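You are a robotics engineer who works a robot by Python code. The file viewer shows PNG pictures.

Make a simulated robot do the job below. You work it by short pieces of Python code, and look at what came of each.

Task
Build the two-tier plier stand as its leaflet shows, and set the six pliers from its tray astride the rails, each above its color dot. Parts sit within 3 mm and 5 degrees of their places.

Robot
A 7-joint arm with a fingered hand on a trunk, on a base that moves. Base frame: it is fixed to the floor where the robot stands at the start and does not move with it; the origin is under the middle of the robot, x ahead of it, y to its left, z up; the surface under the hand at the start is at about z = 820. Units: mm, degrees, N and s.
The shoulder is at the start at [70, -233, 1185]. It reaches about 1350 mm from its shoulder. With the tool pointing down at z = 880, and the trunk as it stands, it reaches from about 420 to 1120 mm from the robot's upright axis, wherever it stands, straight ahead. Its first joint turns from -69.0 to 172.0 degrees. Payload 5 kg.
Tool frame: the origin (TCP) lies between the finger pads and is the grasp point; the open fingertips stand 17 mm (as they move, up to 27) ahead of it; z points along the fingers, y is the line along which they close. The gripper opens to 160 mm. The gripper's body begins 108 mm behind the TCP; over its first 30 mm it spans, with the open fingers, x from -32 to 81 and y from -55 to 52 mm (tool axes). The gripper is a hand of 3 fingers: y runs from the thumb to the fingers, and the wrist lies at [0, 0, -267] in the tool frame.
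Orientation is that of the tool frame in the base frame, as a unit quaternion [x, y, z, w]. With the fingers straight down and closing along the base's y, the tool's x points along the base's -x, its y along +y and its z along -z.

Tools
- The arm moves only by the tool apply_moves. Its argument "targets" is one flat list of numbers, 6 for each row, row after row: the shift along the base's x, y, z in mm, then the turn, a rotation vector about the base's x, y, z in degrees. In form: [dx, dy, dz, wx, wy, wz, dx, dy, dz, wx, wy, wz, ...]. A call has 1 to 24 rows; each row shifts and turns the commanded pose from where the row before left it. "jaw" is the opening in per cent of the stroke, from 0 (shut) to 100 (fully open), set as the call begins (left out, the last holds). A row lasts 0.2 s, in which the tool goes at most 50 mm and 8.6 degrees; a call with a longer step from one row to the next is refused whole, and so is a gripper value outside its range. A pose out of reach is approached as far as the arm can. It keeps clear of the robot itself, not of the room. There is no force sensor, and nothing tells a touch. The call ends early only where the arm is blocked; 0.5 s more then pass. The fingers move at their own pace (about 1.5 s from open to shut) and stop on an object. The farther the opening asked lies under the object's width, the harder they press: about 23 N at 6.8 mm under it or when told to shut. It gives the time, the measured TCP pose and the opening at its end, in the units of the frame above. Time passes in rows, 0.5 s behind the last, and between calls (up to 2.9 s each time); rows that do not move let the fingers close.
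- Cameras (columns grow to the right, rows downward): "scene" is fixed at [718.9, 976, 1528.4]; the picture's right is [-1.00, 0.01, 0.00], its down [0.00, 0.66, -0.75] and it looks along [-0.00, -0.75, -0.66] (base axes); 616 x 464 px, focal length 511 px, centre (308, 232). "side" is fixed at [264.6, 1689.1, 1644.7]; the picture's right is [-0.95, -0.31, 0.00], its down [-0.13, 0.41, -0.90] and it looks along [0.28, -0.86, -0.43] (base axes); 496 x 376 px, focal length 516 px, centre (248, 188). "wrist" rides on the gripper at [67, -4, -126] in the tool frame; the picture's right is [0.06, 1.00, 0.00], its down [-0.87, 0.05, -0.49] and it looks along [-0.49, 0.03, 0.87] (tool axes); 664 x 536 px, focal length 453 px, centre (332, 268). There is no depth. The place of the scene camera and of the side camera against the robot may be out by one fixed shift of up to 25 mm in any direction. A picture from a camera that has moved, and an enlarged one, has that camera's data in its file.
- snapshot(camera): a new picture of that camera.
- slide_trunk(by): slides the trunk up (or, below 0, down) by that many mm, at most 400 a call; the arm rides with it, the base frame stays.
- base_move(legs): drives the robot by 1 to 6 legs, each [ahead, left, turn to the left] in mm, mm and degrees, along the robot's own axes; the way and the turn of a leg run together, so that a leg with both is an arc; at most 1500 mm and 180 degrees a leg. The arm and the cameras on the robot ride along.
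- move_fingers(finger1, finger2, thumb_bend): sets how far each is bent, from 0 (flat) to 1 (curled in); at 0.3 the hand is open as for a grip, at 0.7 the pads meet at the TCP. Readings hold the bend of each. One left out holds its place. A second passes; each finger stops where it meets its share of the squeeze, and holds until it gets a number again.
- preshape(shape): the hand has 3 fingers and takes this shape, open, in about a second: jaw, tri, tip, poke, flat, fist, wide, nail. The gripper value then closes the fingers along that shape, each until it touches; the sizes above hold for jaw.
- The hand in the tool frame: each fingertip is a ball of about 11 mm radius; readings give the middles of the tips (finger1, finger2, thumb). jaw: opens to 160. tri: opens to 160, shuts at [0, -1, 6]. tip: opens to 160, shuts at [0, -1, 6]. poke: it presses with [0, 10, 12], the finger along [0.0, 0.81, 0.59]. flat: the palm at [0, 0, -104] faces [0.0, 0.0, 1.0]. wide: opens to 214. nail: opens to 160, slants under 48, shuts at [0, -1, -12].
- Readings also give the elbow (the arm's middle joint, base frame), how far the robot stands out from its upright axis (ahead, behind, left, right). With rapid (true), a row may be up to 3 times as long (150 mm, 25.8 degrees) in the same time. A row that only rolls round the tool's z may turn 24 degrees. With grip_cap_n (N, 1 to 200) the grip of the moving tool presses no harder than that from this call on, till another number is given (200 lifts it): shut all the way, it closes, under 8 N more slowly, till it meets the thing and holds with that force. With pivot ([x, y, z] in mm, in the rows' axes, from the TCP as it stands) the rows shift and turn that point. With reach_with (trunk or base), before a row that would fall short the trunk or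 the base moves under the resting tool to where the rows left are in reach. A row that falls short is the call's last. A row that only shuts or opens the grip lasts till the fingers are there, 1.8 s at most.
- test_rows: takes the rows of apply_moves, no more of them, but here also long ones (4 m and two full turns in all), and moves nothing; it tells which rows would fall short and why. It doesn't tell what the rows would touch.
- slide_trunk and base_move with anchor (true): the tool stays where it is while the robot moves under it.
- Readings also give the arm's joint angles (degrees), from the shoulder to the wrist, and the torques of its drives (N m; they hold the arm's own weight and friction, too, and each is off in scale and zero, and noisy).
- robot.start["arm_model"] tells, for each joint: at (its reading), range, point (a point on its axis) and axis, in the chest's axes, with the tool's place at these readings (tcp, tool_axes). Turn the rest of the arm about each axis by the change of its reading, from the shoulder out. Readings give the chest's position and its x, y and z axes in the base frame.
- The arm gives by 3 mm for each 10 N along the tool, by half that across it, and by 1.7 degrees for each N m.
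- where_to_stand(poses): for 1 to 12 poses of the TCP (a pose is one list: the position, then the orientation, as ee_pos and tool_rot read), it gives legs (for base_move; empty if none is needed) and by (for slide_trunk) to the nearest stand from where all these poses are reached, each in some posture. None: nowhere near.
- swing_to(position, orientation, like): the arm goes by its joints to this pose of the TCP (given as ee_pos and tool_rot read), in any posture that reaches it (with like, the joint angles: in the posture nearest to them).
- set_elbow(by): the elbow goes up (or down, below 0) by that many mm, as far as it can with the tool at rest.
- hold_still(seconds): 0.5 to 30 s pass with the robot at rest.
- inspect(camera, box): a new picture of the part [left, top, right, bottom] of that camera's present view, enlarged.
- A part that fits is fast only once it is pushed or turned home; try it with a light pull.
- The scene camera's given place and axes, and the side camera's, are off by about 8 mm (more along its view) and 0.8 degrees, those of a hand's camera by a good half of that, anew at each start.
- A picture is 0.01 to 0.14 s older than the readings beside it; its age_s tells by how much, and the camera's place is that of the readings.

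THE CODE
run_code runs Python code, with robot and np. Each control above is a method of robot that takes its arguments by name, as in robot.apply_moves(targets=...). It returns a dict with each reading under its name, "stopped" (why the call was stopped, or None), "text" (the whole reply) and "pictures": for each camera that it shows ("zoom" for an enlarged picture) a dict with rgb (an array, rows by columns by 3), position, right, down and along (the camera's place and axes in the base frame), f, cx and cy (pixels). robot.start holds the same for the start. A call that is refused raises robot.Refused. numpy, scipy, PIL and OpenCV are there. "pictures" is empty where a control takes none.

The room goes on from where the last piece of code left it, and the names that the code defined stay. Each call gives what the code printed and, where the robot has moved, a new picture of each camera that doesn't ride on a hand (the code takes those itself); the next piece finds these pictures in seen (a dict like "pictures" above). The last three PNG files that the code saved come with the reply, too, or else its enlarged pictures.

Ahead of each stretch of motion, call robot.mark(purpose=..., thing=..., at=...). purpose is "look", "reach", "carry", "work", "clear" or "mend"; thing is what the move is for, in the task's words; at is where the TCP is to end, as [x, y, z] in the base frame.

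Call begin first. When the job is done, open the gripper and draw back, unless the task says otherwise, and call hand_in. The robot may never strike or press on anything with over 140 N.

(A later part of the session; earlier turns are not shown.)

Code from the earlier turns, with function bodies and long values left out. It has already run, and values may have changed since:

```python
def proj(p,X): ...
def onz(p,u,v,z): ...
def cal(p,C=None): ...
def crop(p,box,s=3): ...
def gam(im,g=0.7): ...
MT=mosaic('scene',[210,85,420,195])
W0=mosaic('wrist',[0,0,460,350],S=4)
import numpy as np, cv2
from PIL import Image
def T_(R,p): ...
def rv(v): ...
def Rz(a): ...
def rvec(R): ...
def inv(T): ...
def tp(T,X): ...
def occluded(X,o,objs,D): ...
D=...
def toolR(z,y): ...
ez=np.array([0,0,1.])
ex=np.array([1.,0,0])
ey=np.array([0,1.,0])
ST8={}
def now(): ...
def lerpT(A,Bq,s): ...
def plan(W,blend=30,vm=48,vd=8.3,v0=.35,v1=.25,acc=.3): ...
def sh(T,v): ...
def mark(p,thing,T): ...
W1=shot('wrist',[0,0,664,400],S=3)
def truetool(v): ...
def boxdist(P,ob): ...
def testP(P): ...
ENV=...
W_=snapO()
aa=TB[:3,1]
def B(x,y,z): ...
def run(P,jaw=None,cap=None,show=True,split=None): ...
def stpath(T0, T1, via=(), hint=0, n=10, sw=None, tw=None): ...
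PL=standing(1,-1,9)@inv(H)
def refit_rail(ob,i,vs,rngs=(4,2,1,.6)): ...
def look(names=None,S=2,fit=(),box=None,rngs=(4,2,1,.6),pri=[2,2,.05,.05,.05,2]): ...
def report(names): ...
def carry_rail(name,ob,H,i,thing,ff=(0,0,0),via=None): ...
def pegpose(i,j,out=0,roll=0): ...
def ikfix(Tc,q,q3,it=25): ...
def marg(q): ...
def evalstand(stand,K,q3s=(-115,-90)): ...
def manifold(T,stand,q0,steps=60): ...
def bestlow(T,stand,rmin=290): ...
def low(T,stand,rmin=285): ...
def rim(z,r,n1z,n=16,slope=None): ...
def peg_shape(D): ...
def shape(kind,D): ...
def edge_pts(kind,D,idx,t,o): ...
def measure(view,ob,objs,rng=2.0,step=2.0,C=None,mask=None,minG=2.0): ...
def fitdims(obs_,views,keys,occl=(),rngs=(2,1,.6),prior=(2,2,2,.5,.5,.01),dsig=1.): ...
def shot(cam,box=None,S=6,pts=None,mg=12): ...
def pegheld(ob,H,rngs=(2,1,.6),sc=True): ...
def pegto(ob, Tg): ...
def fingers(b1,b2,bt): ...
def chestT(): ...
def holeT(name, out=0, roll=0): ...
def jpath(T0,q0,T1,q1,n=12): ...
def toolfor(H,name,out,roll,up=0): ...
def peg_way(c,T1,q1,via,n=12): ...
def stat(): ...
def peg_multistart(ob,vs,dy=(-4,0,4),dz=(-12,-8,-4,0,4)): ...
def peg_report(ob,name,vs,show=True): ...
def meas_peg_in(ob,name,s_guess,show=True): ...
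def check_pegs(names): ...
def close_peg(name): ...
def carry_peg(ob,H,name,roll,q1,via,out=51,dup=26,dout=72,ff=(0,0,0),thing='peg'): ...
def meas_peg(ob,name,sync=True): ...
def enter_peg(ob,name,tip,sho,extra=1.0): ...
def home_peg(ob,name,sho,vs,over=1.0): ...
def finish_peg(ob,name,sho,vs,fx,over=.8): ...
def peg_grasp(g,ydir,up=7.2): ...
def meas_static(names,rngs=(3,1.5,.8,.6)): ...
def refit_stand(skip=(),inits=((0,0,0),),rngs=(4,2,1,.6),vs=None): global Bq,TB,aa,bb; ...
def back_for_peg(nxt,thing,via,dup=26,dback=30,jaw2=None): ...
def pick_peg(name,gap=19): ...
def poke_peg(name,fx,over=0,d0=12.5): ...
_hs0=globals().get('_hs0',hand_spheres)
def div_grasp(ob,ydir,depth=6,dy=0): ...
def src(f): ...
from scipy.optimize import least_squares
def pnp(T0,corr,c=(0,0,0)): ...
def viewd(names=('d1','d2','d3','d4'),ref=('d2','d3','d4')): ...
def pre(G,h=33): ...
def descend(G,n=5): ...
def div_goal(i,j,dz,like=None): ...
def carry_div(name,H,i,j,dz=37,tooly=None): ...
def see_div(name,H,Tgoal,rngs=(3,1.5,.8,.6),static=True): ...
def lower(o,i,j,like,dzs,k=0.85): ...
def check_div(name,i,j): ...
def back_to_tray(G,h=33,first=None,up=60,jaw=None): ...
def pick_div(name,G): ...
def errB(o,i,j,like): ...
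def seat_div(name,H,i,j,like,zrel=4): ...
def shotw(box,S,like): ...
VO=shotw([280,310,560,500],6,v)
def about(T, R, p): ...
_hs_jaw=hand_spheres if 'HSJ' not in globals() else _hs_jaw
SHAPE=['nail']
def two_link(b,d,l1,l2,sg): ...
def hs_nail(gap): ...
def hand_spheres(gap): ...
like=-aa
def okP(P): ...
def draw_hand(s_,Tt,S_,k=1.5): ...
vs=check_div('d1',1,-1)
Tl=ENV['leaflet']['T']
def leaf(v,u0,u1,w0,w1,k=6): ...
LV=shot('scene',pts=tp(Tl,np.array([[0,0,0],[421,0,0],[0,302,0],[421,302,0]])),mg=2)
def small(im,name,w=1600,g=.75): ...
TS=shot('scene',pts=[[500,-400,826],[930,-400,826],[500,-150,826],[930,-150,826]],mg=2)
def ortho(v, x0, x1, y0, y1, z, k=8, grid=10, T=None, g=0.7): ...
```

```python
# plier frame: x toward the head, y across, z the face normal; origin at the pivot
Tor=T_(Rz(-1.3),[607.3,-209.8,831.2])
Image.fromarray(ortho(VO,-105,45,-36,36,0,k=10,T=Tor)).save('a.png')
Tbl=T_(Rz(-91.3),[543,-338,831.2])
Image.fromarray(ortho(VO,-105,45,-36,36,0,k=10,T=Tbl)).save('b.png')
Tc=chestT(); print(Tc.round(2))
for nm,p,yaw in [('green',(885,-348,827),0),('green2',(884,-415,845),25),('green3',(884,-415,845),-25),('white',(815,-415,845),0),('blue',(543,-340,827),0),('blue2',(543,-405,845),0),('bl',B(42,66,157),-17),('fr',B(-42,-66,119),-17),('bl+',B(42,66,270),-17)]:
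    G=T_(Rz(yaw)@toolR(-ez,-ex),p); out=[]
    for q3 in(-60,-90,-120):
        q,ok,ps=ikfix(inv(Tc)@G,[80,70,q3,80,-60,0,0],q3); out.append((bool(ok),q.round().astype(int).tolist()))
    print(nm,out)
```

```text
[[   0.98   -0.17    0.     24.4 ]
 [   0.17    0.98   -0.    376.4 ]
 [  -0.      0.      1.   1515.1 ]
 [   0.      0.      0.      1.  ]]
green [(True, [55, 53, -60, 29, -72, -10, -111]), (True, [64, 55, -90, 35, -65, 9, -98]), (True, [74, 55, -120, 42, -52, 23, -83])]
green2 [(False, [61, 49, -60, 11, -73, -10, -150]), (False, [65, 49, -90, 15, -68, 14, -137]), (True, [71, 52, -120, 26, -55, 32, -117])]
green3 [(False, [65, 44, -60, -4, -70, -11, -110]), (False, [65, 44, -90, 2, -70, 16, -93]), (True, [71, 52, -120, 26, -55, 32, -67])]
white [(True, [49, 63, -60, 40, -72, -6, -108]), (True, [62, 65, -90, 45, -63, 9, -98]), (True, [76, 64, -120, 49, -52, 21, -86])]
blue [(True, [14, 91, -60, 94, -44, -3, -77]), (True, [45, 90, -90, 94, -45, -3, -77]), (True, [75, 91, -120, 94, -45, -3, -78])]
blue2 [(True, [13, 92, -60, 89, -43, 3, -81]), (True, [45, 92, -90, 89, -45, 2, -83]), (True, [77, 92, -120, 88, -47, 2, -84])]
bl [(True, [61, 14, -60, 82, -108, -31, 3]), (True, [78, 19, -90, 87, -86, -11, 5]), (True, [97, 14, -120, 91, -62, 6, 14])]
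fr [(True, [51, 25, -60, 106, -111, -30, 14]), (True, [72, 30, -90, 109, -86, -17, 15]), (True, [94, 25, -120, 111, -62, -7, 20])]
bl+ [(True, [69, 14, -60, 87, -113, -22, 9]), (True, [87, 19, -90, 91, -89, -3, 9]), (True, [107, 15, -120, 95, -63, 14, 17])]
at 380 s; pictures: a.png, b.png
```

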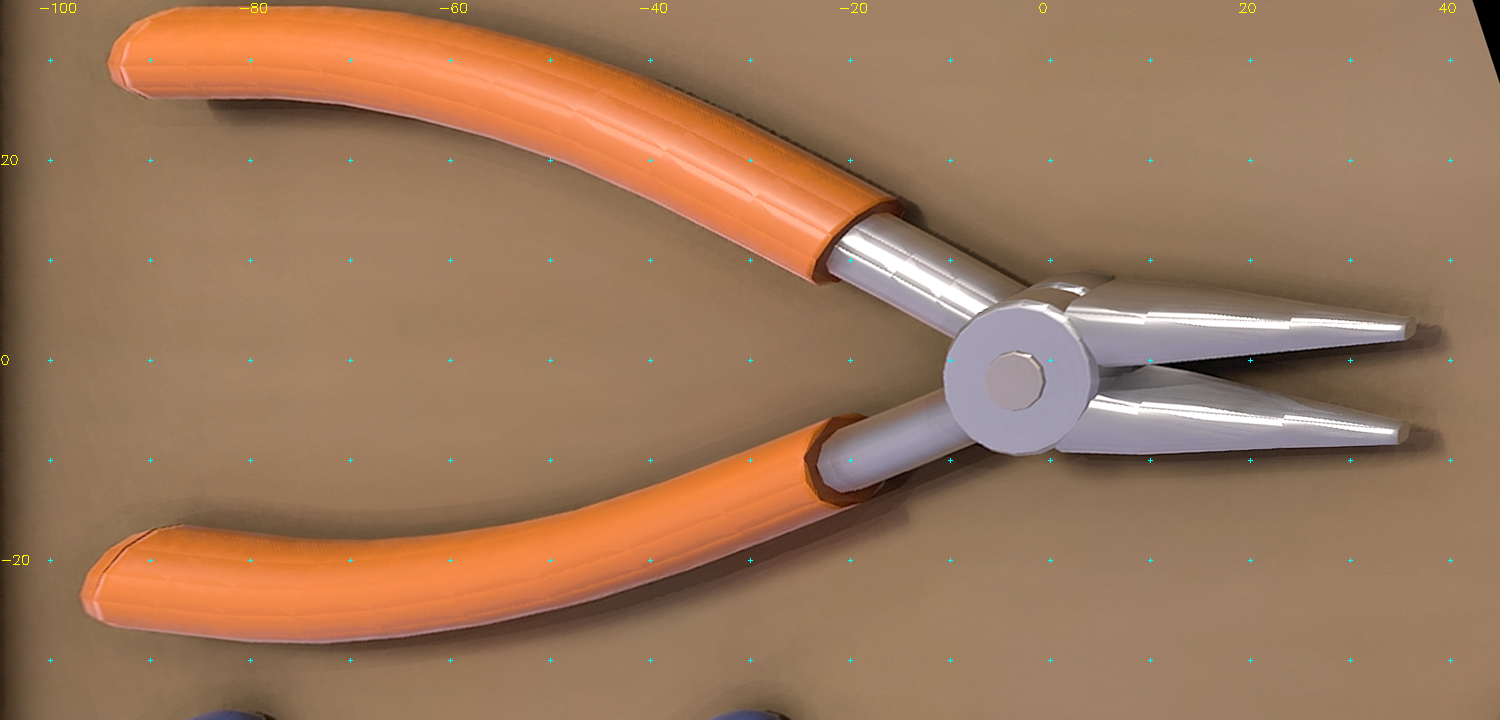

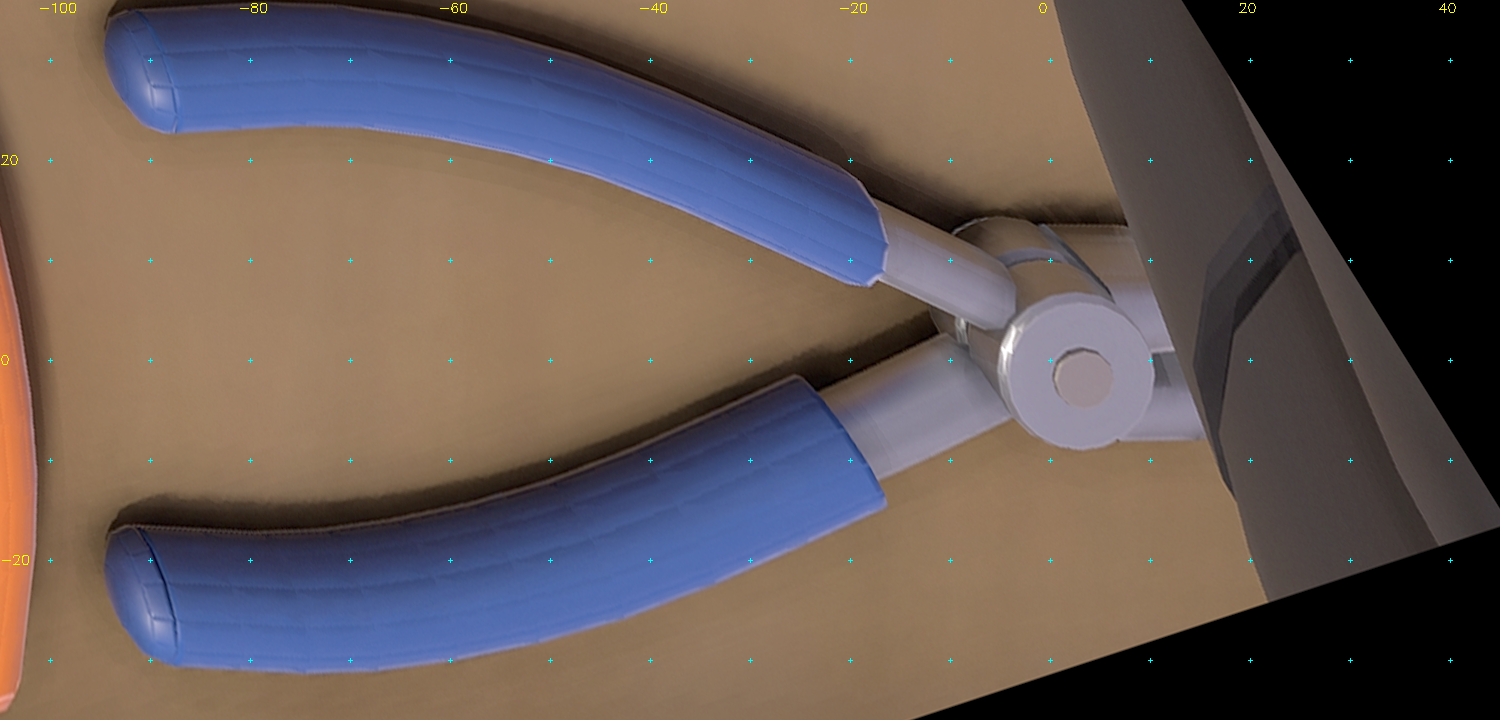

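```python
from scipy.interpolate import CubicSpline
from scipy.ndimage import map_coordinates, gaussian_filter1d
PS=np.array([10.9,17.7,22.8,25.9,26.6,26.0, 4.5,3.25,1.9,91.5])  # w at s=20,35,50,65,80,91 ; handle r, neck r, neck w0, end s
def pl_samples(ps):
    cs_=CubicSpline([20,35,50,65,80,91],ps[:6],bc_type='natural'); C=[];Tn=[];Rr=[];K=[]
    for sg in(1,-1):
        for s in np.arange(24,89,3.):
            t=np.array([-1,sg*cs_(s,1),0]); C.append([-s,sg*cs_(s),0]);Tn.append(t/np.linalg.norm(t));Rr.append(ps[6]);K.append(0)
        m=(ps[0]-ps[8])/20
        for s in(10,12,14,16):
            t=np.array([-1,sg*m,0]); C.append([-s,sg*(ps[8]+m*s),0]);Tn.append(t/np.linalg.norm(t));Rr.append(ps[7]);K.append(1)
        C.append([-ps[9],sg*cs_(ps[9]),0]);Tn.append([-1,0,0]);Rr.append(ps[6]);K.append(2)
    return np.array(C),np.array(Tn,float),np.array(Rr),np.array(K)
def pl_edges(T,ps,p):
    C,Tn,Rr,K=pl_samples(ps); C=tp(T,C);Tn=Tn@T[:3,:3].T; d=C-p['position']; d/=np.linalg.norm(d,axis=1)[:,None]
    n=np.cross(Tn,d); n/=np.linalg.norm(n,axis=1)[:,None]; e=np.cross(d,n); e*=np.sign((e*Tn).sum(1))[:,None]
    X=[];N=[];Kk=[];m=K<2
    for sg in(1,-1): X.append(C[m]+sg*n[m]*Rr[m,None]);N.append(sg*n[m]);Kk.append(K[m])
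    m=K==2
    for a in np.radians([-50,-25,0,25,50]):
        nn=e[m]*np.cos(a)+n[m]*np.sin(a); X.append(C[m]+nn*Rr[m,None]);N.append(nn);Kk.append(K[m])
    return np.concatenate(X),np.concatenate(N),np.concatenate(Kk)
def pl_meas(v,T,ps,rng,occ=True,name=None):
    p=cal(v); X,N,K=pl_edges(T,ps,p); q=proj(p,X); nn=proj(p,X+N)-q; sc=np.linalg.norm(nn,axis=1); nn/=sc[:,None]
    im=v['rgb'].astype(np.float32); Hh,Ww=im.shape[:2]
    ok=(q[:,0]>8)&(q[:,0]<Ww-8)&(q[:,1]>8)&(q[:,1]<Hh-8)&((X-p['position'])@p['along']>20)
    if occ:
        ok&=~occluded(X+N*.3,np.array(p['position']),[o for o in W_.values()],D)
        if 'hs' in v:
            o_=np.array(p['position']); d=X-o_; L=np.linalg.norm(d,axis=1); d/=L[:,None]; w=v['hs'][:,:3]-o_; al=d@w.T
            ok&=~(((w*w).sum(1)[None]-al**2<(v['hs'][:,3]+1)**2)&(al<L[:,None])&(al>0)).any(1)
    ts=np.arange(-rng-1.2,rng+1.21,.1); G=q[:,None]+nn[:,None]*(ts[None,:,None]*sc[:,None,None]); tn=np.stack([-nn[:,1],nn[:,0]],1)
    pr=np.mean([np.stack([map_coordinates(im[...,c],[(G+tn[:,None]*(k*sc)[:,None,None])[...,1]-.5,(G+tn[:,None]*(k*sc)[:,None,None])[...,0]-.5],order=1,mode='nearest') for c in range(3)],-1) for k in(-.4,0,.4)],0)
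    ch=pr/(pr.sum(2,keepdims=True)+25)*300; f=np.concatenate([ch,np.log(pr.sum(2,keepdims=True)+25)*(6 if name!='white' else 18)],2)
    sg=max(2.5,12/np.median(sc)); g=np.linalg.norm(gaussian_filter1d(f,sg,axis=1,order=1),axis=2)*sg
    sco=g*np.exp(-.5*(ts/(rng*1.0))**2)*(np.abs(ts)<=rng); j=sco.argmax(1); st=g[np.arange(len(j)),j]
    ok&=(st>1.0)&(np.abs(ts[j])<rng-.05)
    return dict(p=p,ok=ok,q=q+nn*(ts[j]*sc)[:,None],n=nn,sc=sc,K=K,sig=np.hypot(.15,1.0/np.median(sc)))
def pl_res(m,T,ps):
    X=pl_edges(T,ps,m['p'])[0]; return (((proj(m['p'],X)-m['q'])*m['n']).sum(1)/m['sc'])[m['ok']]
def pl_T(T0,x): return T_(rv(x[3:6])@T0[:3,:3],T0[:3,3]+x[:3])
def pl_fit(name,views,rngs=(4,2,1),pri=(5,5,5,8,8,8),pr=True):
    T0=PL[name]['T'].copy(); x=np.zeros(6)
    for rg in rngs:
        ms=[pl_meas(v,pl_T(T0,x),PS,rg,name=name) for v in views]
        f=lambda x:np.concatenate([pl_res(m,pl_T(T0,x),PS)/m['sig'] for m in ms]+[x/np.array(pri)])
        r=least_squares(f,x,loss='soft_l1',f_scale=1.0); x=r.x
    PL[name]['T']=pl_T(T0,x)
    if pr: print(name,'fit',x.round(2),[(int(m['ok'].sum()),round(float(np.median(np.abs(pl_res(m,PL[name]['T'],PS)))),2) if m['ok'].any() else None) for m in ms])
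    return ms
def pl_draw(v,names,g=.75,box=None,k=1):
    v2=v if box is None else crop(v,box,k); p=cal(v2); im=gam(v2['rgb'],g).copy()
    for nm in names:
        T=PL[nm]['T']; X=pl_edges(T,PS,p)[0]; a=np.radians(np.arange(0,360,15))
        zs=np.sign((p['position']-T[:3,3])@T[:3,2]); X=np.r_[X,tp(T,np.c_[7.5*np.cos(a),7.5*np.sin(a),0*a+3.7*zs])]
        for u in proj(p,X): cv2.circle(im,(int(u[0]),int(u[1])),1,(255,255,0),-1)
    return im
FLAT=(5,5,.02,.02,.02,8)
PL={k:dict(T=T_(Rz(a),[x,y,831.0]),L=L) for k,(x,y,a,L) in dict(orange=(607.3,-209.8,-4.2,36),blue=(543,-338,-91.3,33),pink=(679,-341,-91.3,30),red=(747,-343,-91.3,22),white=(815,-344.5,-91.3,33),green=(883,-347,-91.3,22)).items()}
pl_fit('orange',[VO,MT],pri=FLAT); pl_fit('blue',[VO,MT],pri=FLAT)
for k in('pink','red','white','green'): pl_fit(k,[W0,TS],pri=FLAT)
# shape
sets=[('orange',VO),('blue',VO),('pink',W0),('red',W0)]
for rg in(1.2,.8):
    ms=[pl_meas(v,PL[k]['T'],PS,rg) for k,v in sets]; PS0=PS.copy()
    def f(x): return np.concatenate([pl_res(m,pl_T(PL[k]['T'],[x[10+3*i],x[11+3*i],0,0,0,x[12+3*i]]),PS0+x[:10])/m['sig'] for i,((k,v),m) in enumerate(zip(sets,ms))]+[x[:10]/np.r_[[1]*9,.05],x[10:]/2])
    x=least_squares(f,np.zeros(22),loss='soft_l1').x; PS=PS0+x[:10]
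    for i,(k,v) in enumerate(sets): PL[k]['T']=pl_T(PL[k]['T'],[x[10+3*i],x[11+3*i],0,0,0,x[12+3*i]])
print(PS.round(2)); print({k:(p['T'][:3,3].round(1).tolist(),round(rvec(p['T'][:3,:3])[2],1)) for k,p in PL.items()})
Image.fromarray(cv2.resize(pl_draw(VO,['orange','blue']),None,fx=.9,fy=.9)).save('a.png')
Image.fromarray(pl_draw(W0,['pink','red','white','green'])[:,:640]).resize((595,1300)).save('b.png')
```

```text
orange fit [ 0.26 -0.23 -0.03 -0.   -0.08 -0.21] [(106, 0.15), (103, 0.22)]
blue fit [ 1.2  -0.69 -1.04 -0.01  0.08  0.01] [(106, 0.12), (114, 0.26)]
pink fit [ 0.47 -0.44 -0.    0.01 -0.    0.2 ] [(105, 0.22), (114, 0.19)]
red fit [ 0.12 -0.06 -0.    0.01 -0.    0.2 ] [(109, 0.19), (114, 0.28)]
white fit [ 0.08 -0.84 -0.01  0.   -0.01  0.35] [(73, 0.19), (114, 0.28)]
green fit [ 0.07 -0.87 -0.01  0.   -0.01  0.26] [(89, 0.14), (114, 0.18)]
[ 9.82 16.7  22.35 25.87 26.94 26.14  4.41  3.11  0.88 91.49]
{'orange': ([609.5, -210.4, 831.0], np.float64(-4.5)), 'blue': ([544.7, -340.3, 830.0], np.float64(-91.1)), 'pink': ([679.5, -343.4, 831.0], np.float64(-91.2)), 'red': ([747.1, -344.7, 831.0], np.float64(-91.1)), 'white': ([815.1, -345.3, 831.0], np.float64(-91.0)), 'green': ([883.1, -347.9, 831.0], np.float64(-91.0))}
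at 380 s; pictures: a.png, b.png
```

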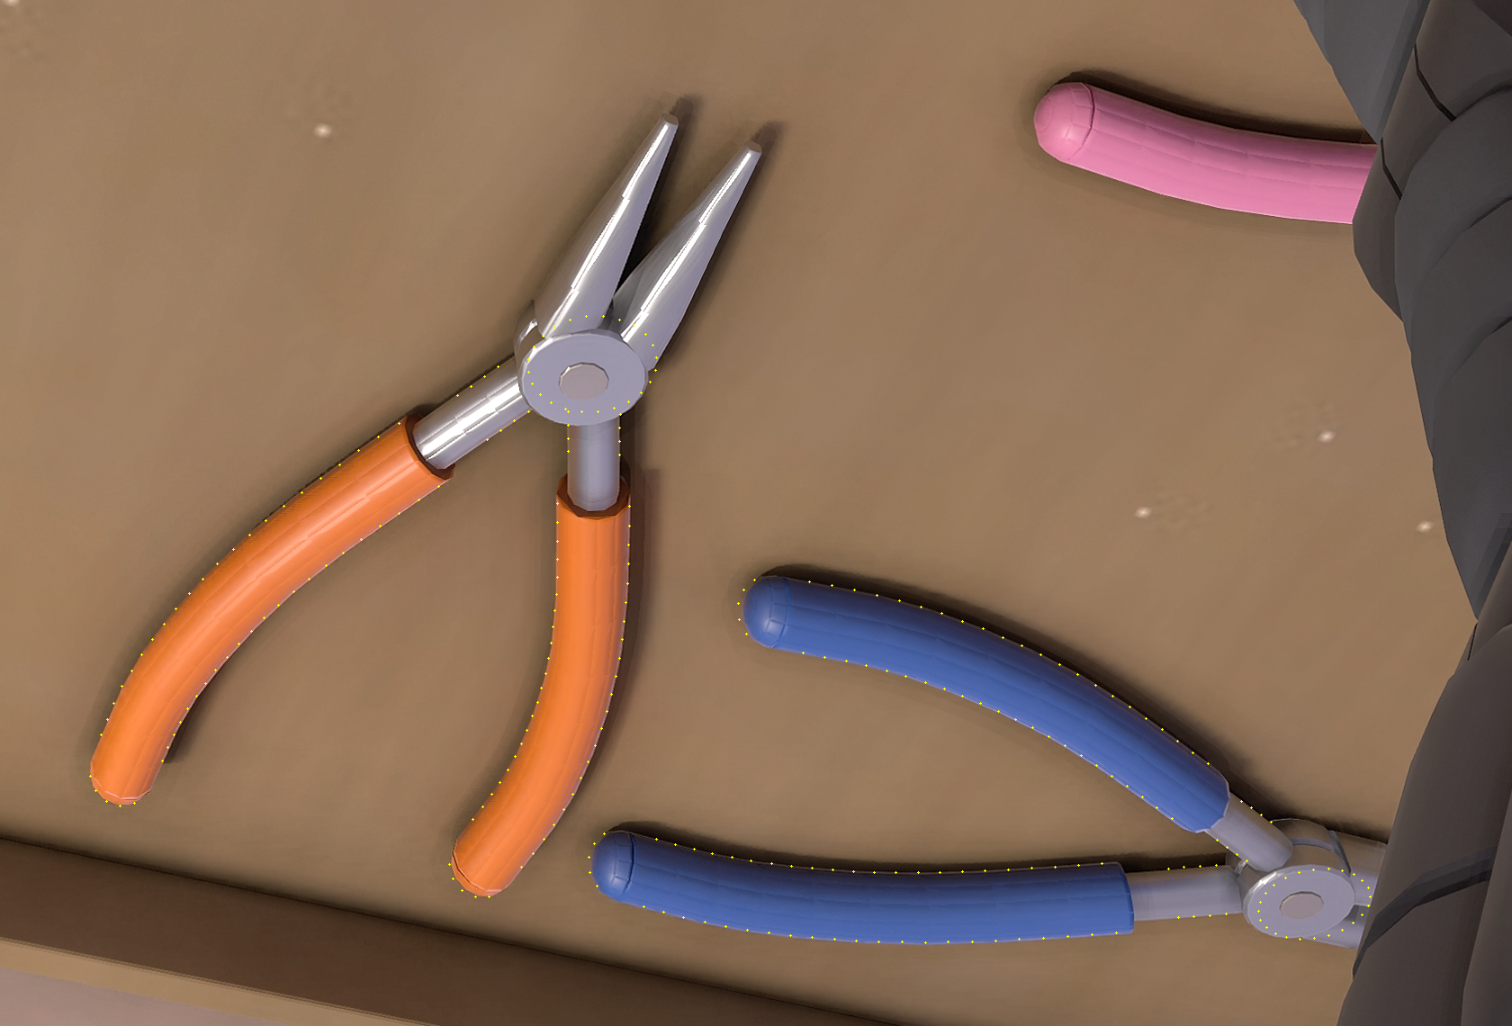

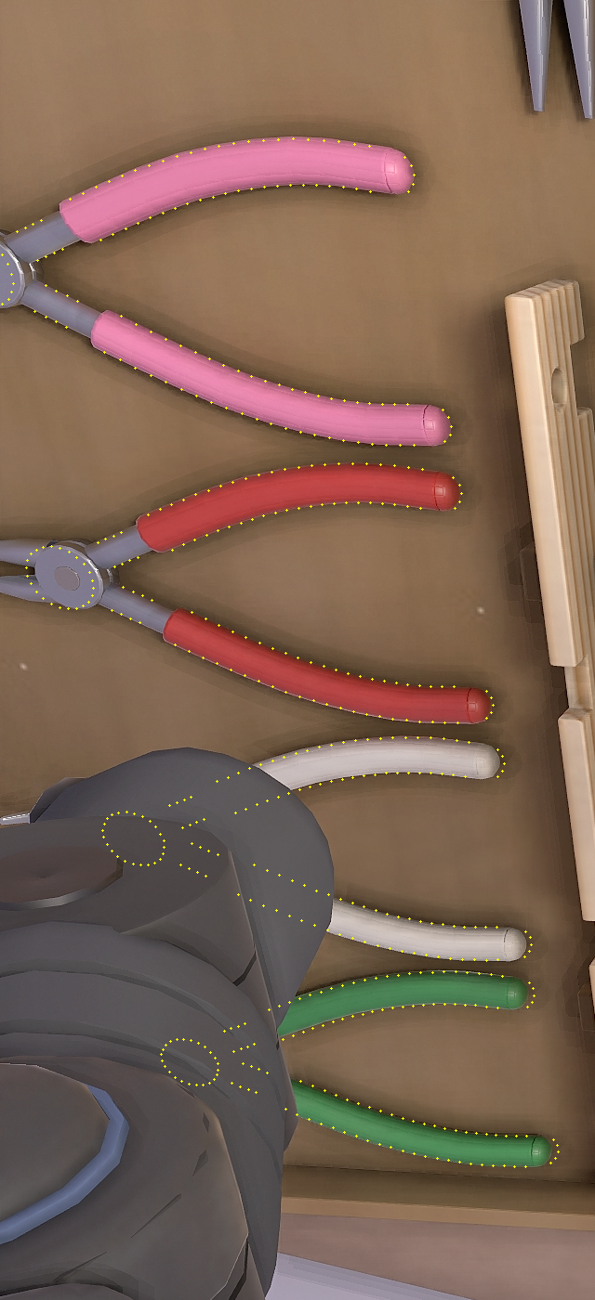

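```python
cs0=CubicSpline([20,35,50,65,80,91],PS[:6],bc_type='natural')
PS=np.r_[cs0(np.array([20,35,50,65,80,91])+2.1),PS[6],PS[7],1.82,88.8]
for k in PL: PL[k]['T']=PL[k]['T']@T_(np.eye(3),[-2.1,0,0]); PL[k]['T'][:3,:3]=Rz(rvec(PL[k]['T'][:3,:3])[2]); PL[k]['T'][2,3]=830.9
def pl_spheres(name):
    cs_=CubicSpline([20,35,50,65,80,91],PS[:6],bc_type='natural'); S=[]; L=PL[name]['L']
    for sg in(1,-1):
        S+=[[-s,sg*float(cs_(s)),0,PS[6]] for s in np.linspace(22.5,PS[9],28)]
        S+=[[-s,sg*(PS[8]+(PS[0]-PS[8])/20*s),0,PS[7]] for s in np.arange(6,22,2.)]
        S+=[[-18.3,sg*13.2,z,1.2] for z in(-1.5,1.5)]
        for x in np.linspace(6,L-1,12):
            r=3.7-2.3*x/L; S.append([x,sg*(3.8+1.5*x/L),max(0,x-16)**2/22 if name=='white' else 0,r])
    for a in np.radians(np.arange(0,360,20)):
        for z in(-2.75,0,2.75): S.append([6.5*np.cos(a),6.5*np.sin(a),z,1.0])
    S.append([0,0,0,3.75]); return np.array(S)
def hs_free(y1,y2,yt):
    S=[];N=[]
    def chain(x,P,Rr):
        for i in range(len(P)-1):
            for s in np.linspace(0,1,7): S.append([x,*(np.array(P[i])*(1-s)+np.array(P[i+1])*s),Rr[i]*(1-s)+Rr[i+1]*s])
    for x,y in((15,y1),(-15,y2)):
        k=y-32.4; chain(x,[(y,6),(48+k*.82,-14),(59+k*.6,-54),(36,-107)],[11,13,14.5,13.5])
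    k=yt-33.4; chain(0,[(-yt,5),(-44-k*.89,-17),(-64-k*.63,-53),(-37,-106)],[12,13.5,15.5,15]); ph=np.arctan2(10.6-.11*k,22)
    for d in(2,6,10):
        for dx in(-6,0,6): N.append([dx,-yt-(12.2*np.cos(ph)-d*np.sin(ph)),5+12.2*np.sin(ph)+d*np.cos(ph),1.0])
    S0,nf0=_hs0(20); return np.r_[np.array(N),np.array(S),S0[nf0:]],len(N)+len(S)
FREE=[None]
def hand_spheres(gap):
    return hs_nail(gap) if SHAPE[0]=='nail' else hs_free(*FREE[0]) if SHAPE[0]=='free' else _hs_jaw(gap)
def clear2(P,gap=None,held=None,skip=(),thr=12,pr=True,sub=3):
    # hand (and a held pair of pliers (name,H)) against the pliers, the stand and the room
    S=hand_spheres(gap)[0]; Ts=[lerpT(P[i],P[i+1],s) for i in range(len(P)-1) for s in np.arange(sub)/sub]+[P[-1]]; out={}
    parts=[('',S)]
    if held: Sp=pl_spheres(held[0]); parts.append(('held-',np.c_[tp(held[1],Sp[:,:3]),Sp[:,3]]))
    oth={k:np.c_[tp(p['T'],pl_spheres(k)[:,:3]),pl_spheres(k)[:,3]] for k,p in PL.items() if k not in skip and not(held and k==held[0])}
    for i,T in enumerate(Ts):
        for tag,S_ in parts:
            X=tp(T,S_[:,:3]); lo=X.min(0)-60; hi=X.max(0)+60
            for k,Q in oth.items():
                if ((Q[:,:3]>lo)&(Q[:,:3]<hi)).all(1).any():
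                    d=(np.linalg.norm(X[:,None]-Q[None,:,:3],axis=2)-Q[None,:,3]).min(1)-S_[:,3]; j=d.argmin()
                    if d[j]<out.get(tag+k,(thr,))[0]: out[tag+k]=(round(float(d[j]),1),round(i/sub,1),S_[j,:3].round().astype(int).tolist())
            for k,ob in list(W_.items())+list(ENV.items()):
                if k in skip or tag+k in skip: continue
                d=boxdist(X,ob)-S_[:,3]; j=d.argmin()
                if d[j]<out.get(tag+k,(thr,))[0]: out[tag+k]=(round(float(d[j]),1),round(i/sub,1),S_[j,:3].round().astype(int).tolist())
    if pr: print('clear',len(P)-1,out)
    return out
def gate(P,gap=None,lim=2,**k):
    cl=clear2(P,gap,**k); okP(P); bad={a:b for a,b in cl.items() if b[0]<lim}; assert not bad,bad
def touch_y(name,G,x,z,r,sg):
    Q=pl_spheres(name); Q=np.c_[tp(inv(G)@PL[name]['T'],Q[:,:3]),Q[:,3]]; h=(r+Q[:,3])**2-(Q[:,0]-x)**2-(Q[:,2]-z)**2
    m=h>0; return (sg*Q[m,1]+np.sqrt(h[m])).max()
def nail_grasp(name,X=-1.0,h=-0.5):
    T=PL[name]['T']; psi=10.;dy=0
    for it in range(6):
        G=T@T_(Rz(psi)@toolR(-ez,-ey),[X,0,-4.4+h])@T_(np.eye(3),[0,dy,0])
        a,b,c=touch_y(name,G,15,-11.8,10.3,1),touch_y(name,G,-15,-11.8,10.3,1),touch_y(name,G,0,-13,11.3,-1)
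        psi+=np.degrees((b-a)/30)*.8; dy+=((a+b)/2-(c-1))/2
    print('nail grasp yaw',round(psi,1),'contacts',np.round([a,b,c],1)); return G
GN=nail_grasp('white',X=1.5); clear2([pre(GN,30),GN],26)
c=ST8['cmd']; c1=sh(c,[0,0,60]); Gh=pre(GN,105)
Wm=stpath(c1,pre(GN,150),via=[c1[:3,3]+[-45,-130,110],[720,-100,1130]],hint=-200,n=16)
P=plan([c]+Wm+[Gh],blend=20,v0=.2,v1=.15,acc=.25); print(len(P),[p[:3,3].round().astype(int).tolist() for p in P])
clear2(P,41,thr=40); testP(P[:25]); testP(P);
```

```text
nail grasp yaw 8.3 contacts [17.3 17.3 18.3]
clear 1 {'white': (4.5, 1.0, [-15, 24, -12]), 'tray': (0.3, 1.0, [-15, 24, -12]), 'red': (8.7, 1.0, [-15, 43, -23]), 'green': (5.4, 1.0, [0, -49, -20]), 'table': (4.4, 1.0, [-15, 24, -12])}
34 [[753, 441, 992], [753, 441, 1001], [753, 441, 1023], [752, 437, 1054], [748, 422, 1065], [743, 404, 1075], [740, 385, 1084], [737, 363, 1092], [734, 340, 1099], [732, 315, 1104], [730, 289, 1109], [729, 261, 1113], [728, 233, 1115], [728, 203, 1116], [728, 172, 1117], [729, 141, 1116], [731, 109, 1114], [733, 76, 1111], [735, 43, 1107], [738, 10, 1102], [742, -23, 1096], [746, -57, 1089], [751, -90, 1081], [756, -123, 1072], [762, -156, 1062], [769, -188, 1051], [776, -219, 1039], [784, -250, 1026], [793, -280, 1012], [802, -309, 997], [811, -334, 982], [814, -345, 957], [814, -345, 938], [814, -345, 931]]
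clear 33 {'d1': (1.5, 0.0, [-15, 32, -12]), 'd2': (8.3, 0.0, [0, -59, -27]), 'C': (14.3, 0.3, [-15, 36, -107]), 'Dp': (22.1, 0.0, [0, -61, -74]), 'R1': (5.1, 0.0, [-15, 12, -124]), 'R2': (23.0, 0.0, [0, -73, -59]), 'pC': (6.6, 0.0, [0, -43, -98]), 'pDp': (29.2, 0.0, [0, -55, -82])}
every row is in reach
every row is in reach
at 380 s; pictures: scene, side
```

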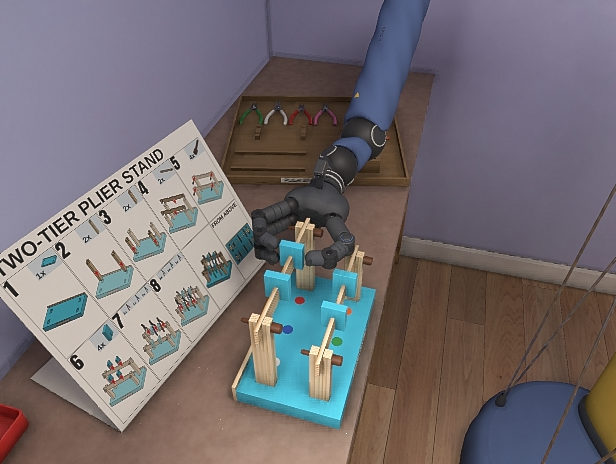

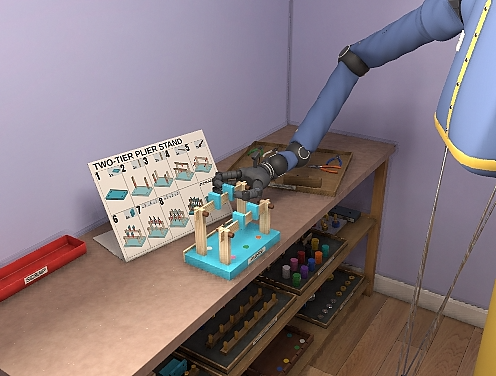

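```python
c=ST8['cmd']; c0=sh(c,-aa*15+ez*12); c1=sh(c0,[0,0,42])
Wm=stpath(c1,pre(GN,150),via=[c1[:3,3]+[-45,-130,110],[720,-100,1130]],hint=-200,n=16)
P=[c,sh(c,-aa*5+ez*2)]+plan([c0]+Wm+[Gh],blend=20,v0=.35,v1=.15,acc=.25); print(len(P))
gate(P,41,lim=1.4,thr=30)
mark('reach','white pliers',GN)
run(P[:13]); okP(P[12:]); run(P[12:],jaw=15)
v=shot('wrist',S=3); print(ST8['r']['fingertips'])
VW=v; small(pl_draw(v,['white','red','green','pink']),'a.png',w=1500,g=1)
```

```text
35
clear 34 {'d1': (1.5, 0.0, [-15, 32, -12]), 'd2': (8.3, 0.0, [0, -59, -27]), 'C': (14.3, 0.0, [-15, 36, -107]), 'Dp': (22.1, 0.0, [0, -61, -74]), 'R1': (5.1, 0.0, [-15, 12, -124]), 'R2': (23.0, 0.0, [0, -73, -59]), 'pC': (6.6, 0.0, [0, -43, -98]), 'pDp': (29.2, 0.0, [0, -55, -82])}
every row is in reach
t 382.4 ee [725.9, 251.8, 1107.5] gap 38.6 q [77, 78, -107, 120, -7, 12, 94] elbow [366, -340, 1459] stop None
  rows 12 off [ 0.41 -0.49 -0.14] [ 0.21 -0.2   0.17] tq [25.59, 6.2, 16.13, 3.62, 3.26, 1.25, -0.27]
every row is in reach
t 387.8 ee [814.1, -344.1, 930.8] gap 23.9 q [87, 72, -113, 68, -65, 8, -89] elbow [416, -315, 1476] stop None
  rows 22 off [-0.32  0.73 -0.2 ] [-0.17  0.15  0.21] tq [32.47, 0.33, 15.04, -4.89, 0.07, 0.57, -0.22]
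[[15.1, 22.9, -11.5], [-14.4, 22.6, -11.7], [0.4, -24.1, -13.4]]
at 388 s; pictures: scene, side, a.png
```

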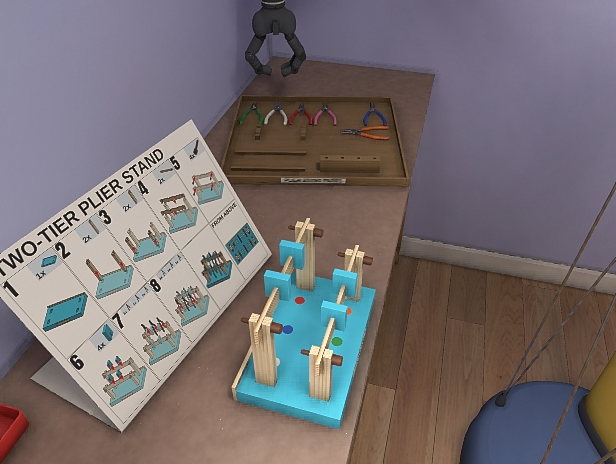

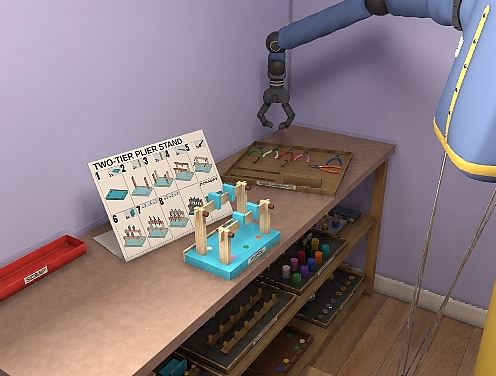

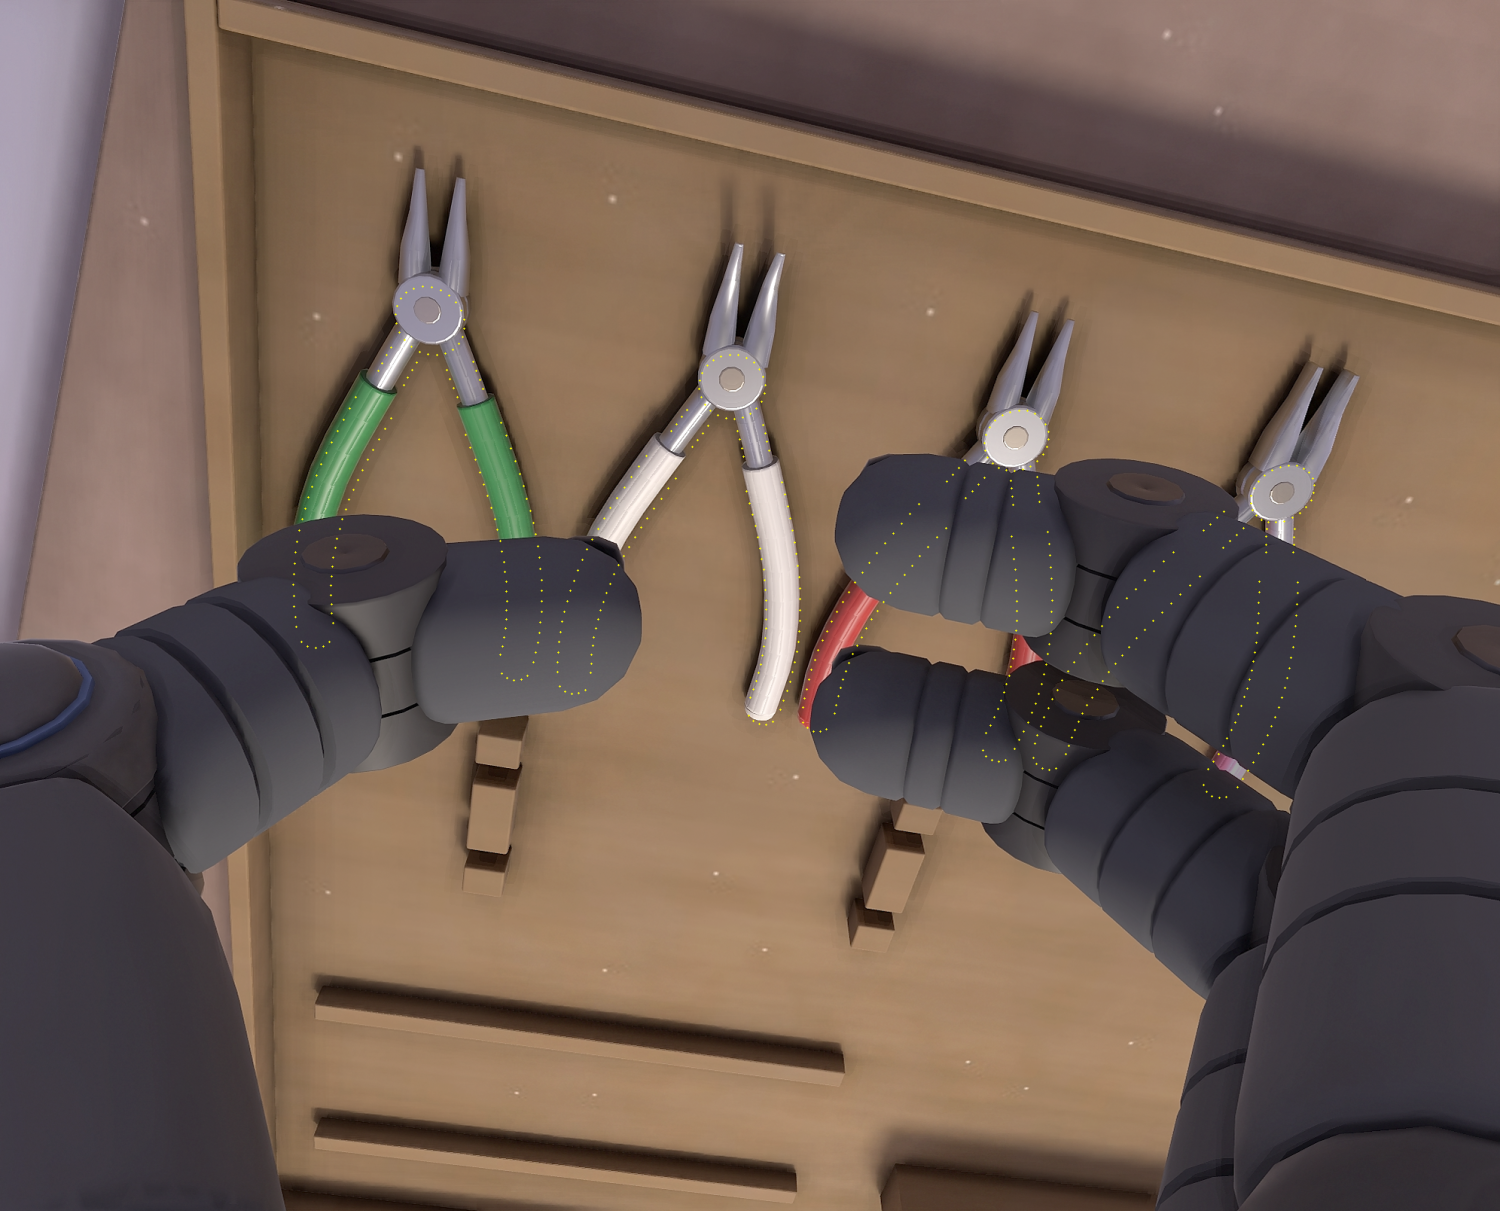

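```python
FLAT=(5,5,.001,.001,.001,8)
for k in('white','red','green'): pl_fit(k,[VW],pri=FLAT,rngs=(3,1.5,.8)); print(k,PL[k]['T'][:3,3].round(1),rvec(PL[k]['T'][:3,:3]).round(1))
pw=cal(VW); k_=1992/1500
print('room wall',[onz(pw,u*k_,w*k_,822.4).round(1) for u,w in((22,630),(125,5))])
print('far wall top inner',[onz(pw,u*k_,w*k_,841.8).round(1) for u,w in((221,27),(1495,324))],'outer',[onz(pw,u*k_,w*k_,841.8).round(1) for u,w in((260,2),(1495,295))])
print('right wall top',[onz(pw,u*k_,w*k_,841.8).round(1) for u,w in((218,30),(237,540),(186,30))])
print('tray model',tp(ENV['tray']['T'],np.array([[0,-406,15.3],[-250,-406,15.3],[-250,-411,15.3]])).round(1))
Image.fromarray(ortho(VW,660,945,-410,-310,831,k=5.5)).save('a.png')
TS=shot('scene',pts=[[500,-400,826],[930,-400,826],[500,-150,826],[930,-150,826],[800,-350,960]],mg=2); TD=shot('side',pts=[[500,-400,826],[930,-400,826],[500,-150,826],[930,-150,826],[800,-350,960]],mg=2)
u=proj(cal(TS),np.array([[920,-400,860],[640,-300,826]])); Image.fromarray(gam(crop(TS,[u[0,0],u[0,1],u[1,0],u[1,1]],2.2)['rgb'])).save('b.png')
u=proj(cal(TD),np.array([[920,-400,870],[640,-300,820]])); Image.fromarray(gam(crop(TD,[u[0,0]-30,u[0,1],u[1,0]+30,u[1,1]],3)['rgb'])).save('c.png')
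```

```text
white fit [ 0.4  -2.09  0.    0.    0.   -0.46] [(81, 0.1)]
white [ 815.5 -345.3  830.9] [  0.    0.  -91.4]
red fit [ 1.24 -0.41  0.   -0.    0.   -0.05] [(16, 0.03)]
red [ 748.4 -343.   830.9] [ -0.   -0.  -91.2]
green fit [ 0.43 -2.88  0.    0.   -0.   -0.55] [(60, 0.09)]
green [ 883.5 -348.7  830.9] [  0.   -0.  -91.6]
room wall [array([ 992. , -237.7,  822.4]), array([ 948.3, -394.8,  822.4])]
far wall top inner [array([ 921.3, -396. ,  841.8]), array([ 656.6, -389.2,  841.8])] outer [array([ 914. , -401.5,  841.8]), array([ 659.9, -394.8,  841.8])]
right wall top [array([ 921.9, -395.4,  841.8]), array([ 924.6, -287.4,  841.8]), array([ 927.7, -394.3,  841.8])]
tray model [[ 920.9 -399.6  841.8]
 [ 671.  -393.8  841.8]
 [ 670.9 -398.8  841.8]]
at 388 s; pictures: a.png, b.png, c.png
```

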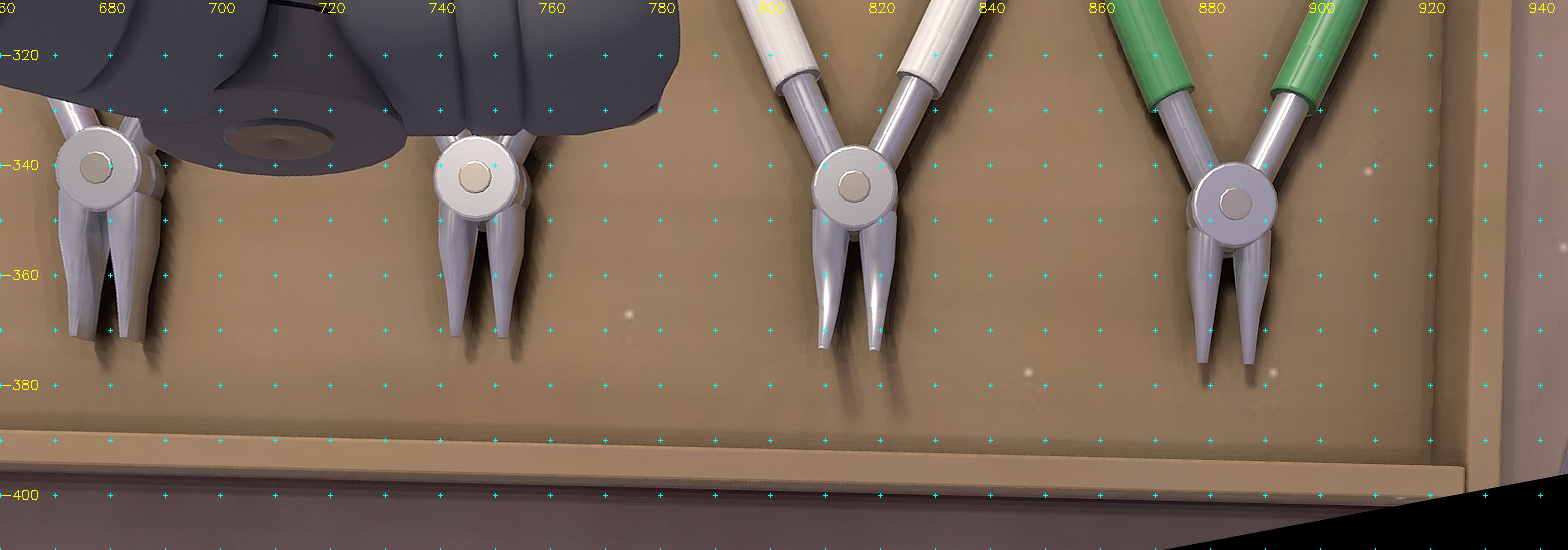

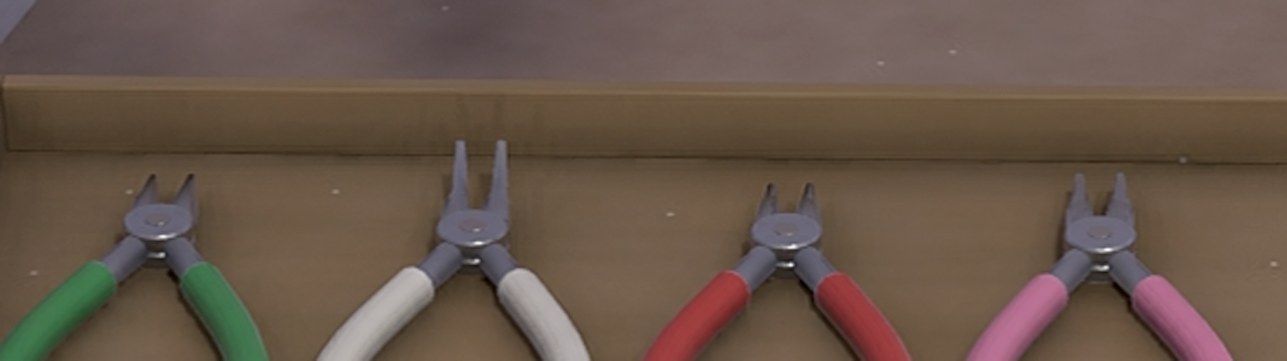

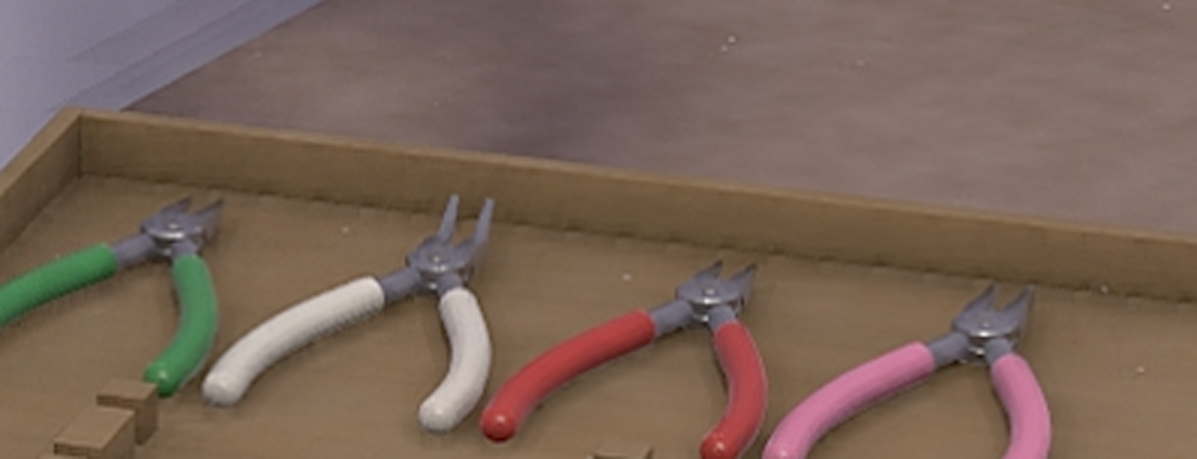

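```python
bx=ENV['tray']['boxes']; bx=[(list(a),list(b)) for a,b in bx]; bx[4]=([-441,-408,0],[5,-402.3,15.3]); bx[0][0][1]=bx[1][0][1]=bx[2][0][1]=-408; bx[1]=([0.3,-408,0],[6,5,15.3]); ENV['tray']['boxes']=bx
ENV['roomwall']=dict(kind=None,T=T_(Rz(-15.6),[948.3,-394.8,822.4]),boxes=[((0,-400,0),(100,1800,1500))])
ENV['spacers2']['boxes']=[((734,-233,0),(747,-174,12.6)),((853,-236,0),(866,-177,12.6))]
print([onz(pw,u*k_,w*k_,839.1).round(1) for u,w in((478,762),(521,767),(463,889),(502,894))])
for k,L in dict(red=28.5,green=28.5,pink=31,white=31).items(): PL[k]['L']=L
PL['red']['T']=T_(Rz(-91.4),[747.3,-343.4,830.9]); PL['pink']['T']=T_(Rz(-91.4),[679.2,-341.8,830.9])
def see_pl(name,pri=(4,4,3,.3,.3,3),rngs=(3,1.5,.8),S=2,static=False,fn='a.png',sync=True):
    v=shot('wrist',S=S); vs=[v]
    if static:
        Q=tp(PL[name]['T'],pl_spheres(name)[:,:3]); vs+=[shot('scene',pts=Q,mg=10),shot('side',pts=Q,mg=10)]
    pl_fit(name,vs,pri=pri,rngs=rngs)
    Tt=truetool(v)
    if sync: ST8['cmd']=Tt
    Hp=inv(Tt)@PL[name]['T']; print('  pivot in tool',Hp[:3,3].round(1),'axes x',Hp[:3,0].round(2),'z',Hp[:3,2].round(2),'world',PL[name]['T'][:3,3].round(1))
    if fn: Image.fromarray(pl_draw(v,[name])).save(fn)
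    return Hp,vs
ST8['cmd']=truetool(VW)
GN=nail_grasp('white',X=1.5)
P=plan([ST8['cmd'],pre(GN,60),pre(GN,24)],v0=.3,v1=.12,acc=.2,vm=26); gate(P,24,lim=2); run(P)
Hp,vs=see_pl('white')
GN=nail_grasp('white',X=1.5); print(tp(inv(GN),ST8['cmd'][:3,3]))
```

```text
[array([ 865.2, -228.2,  839.1]), array([ 853.5, -228.6,  839.1]), array([ 867. , -179.5,  839.1]), array([ 855.5, -179.5,  839.1])]
nail grasp yaw 8.3 contacts [17.3 17.3 18.3]
clear 7 {}
every row is in reach
t 389.7 ee [815.1, -347.8, 850.3] gap 23.9 q [79, 68, -115, 63, -56, 11, -88] elbow [445, -296, 1440] stop None
  rows 7 off [ 0.3  -0.89  0.3 ] [-0.   -0.    0.18] tq [34.35, 9.03, 13.86, -5.69, 0.19, 0.54, -0.35]
white fit [-0.53 -0.5   0.57  0.13 -0.01 -0.03] [(98, 0.09)]
  pivot in tool [-1.2 -0.1 18.6] axes x [0.99 0.15 0.  ] z [ 0. -0. -1.] world [ 815.  -345.8  831.5]
nail grasp yaw 8.3 contacts [17.3 17.3 18.3]
[ -0.33  -0.77 -23.55]
at 390 s; pictures: scene, side, a.png
```

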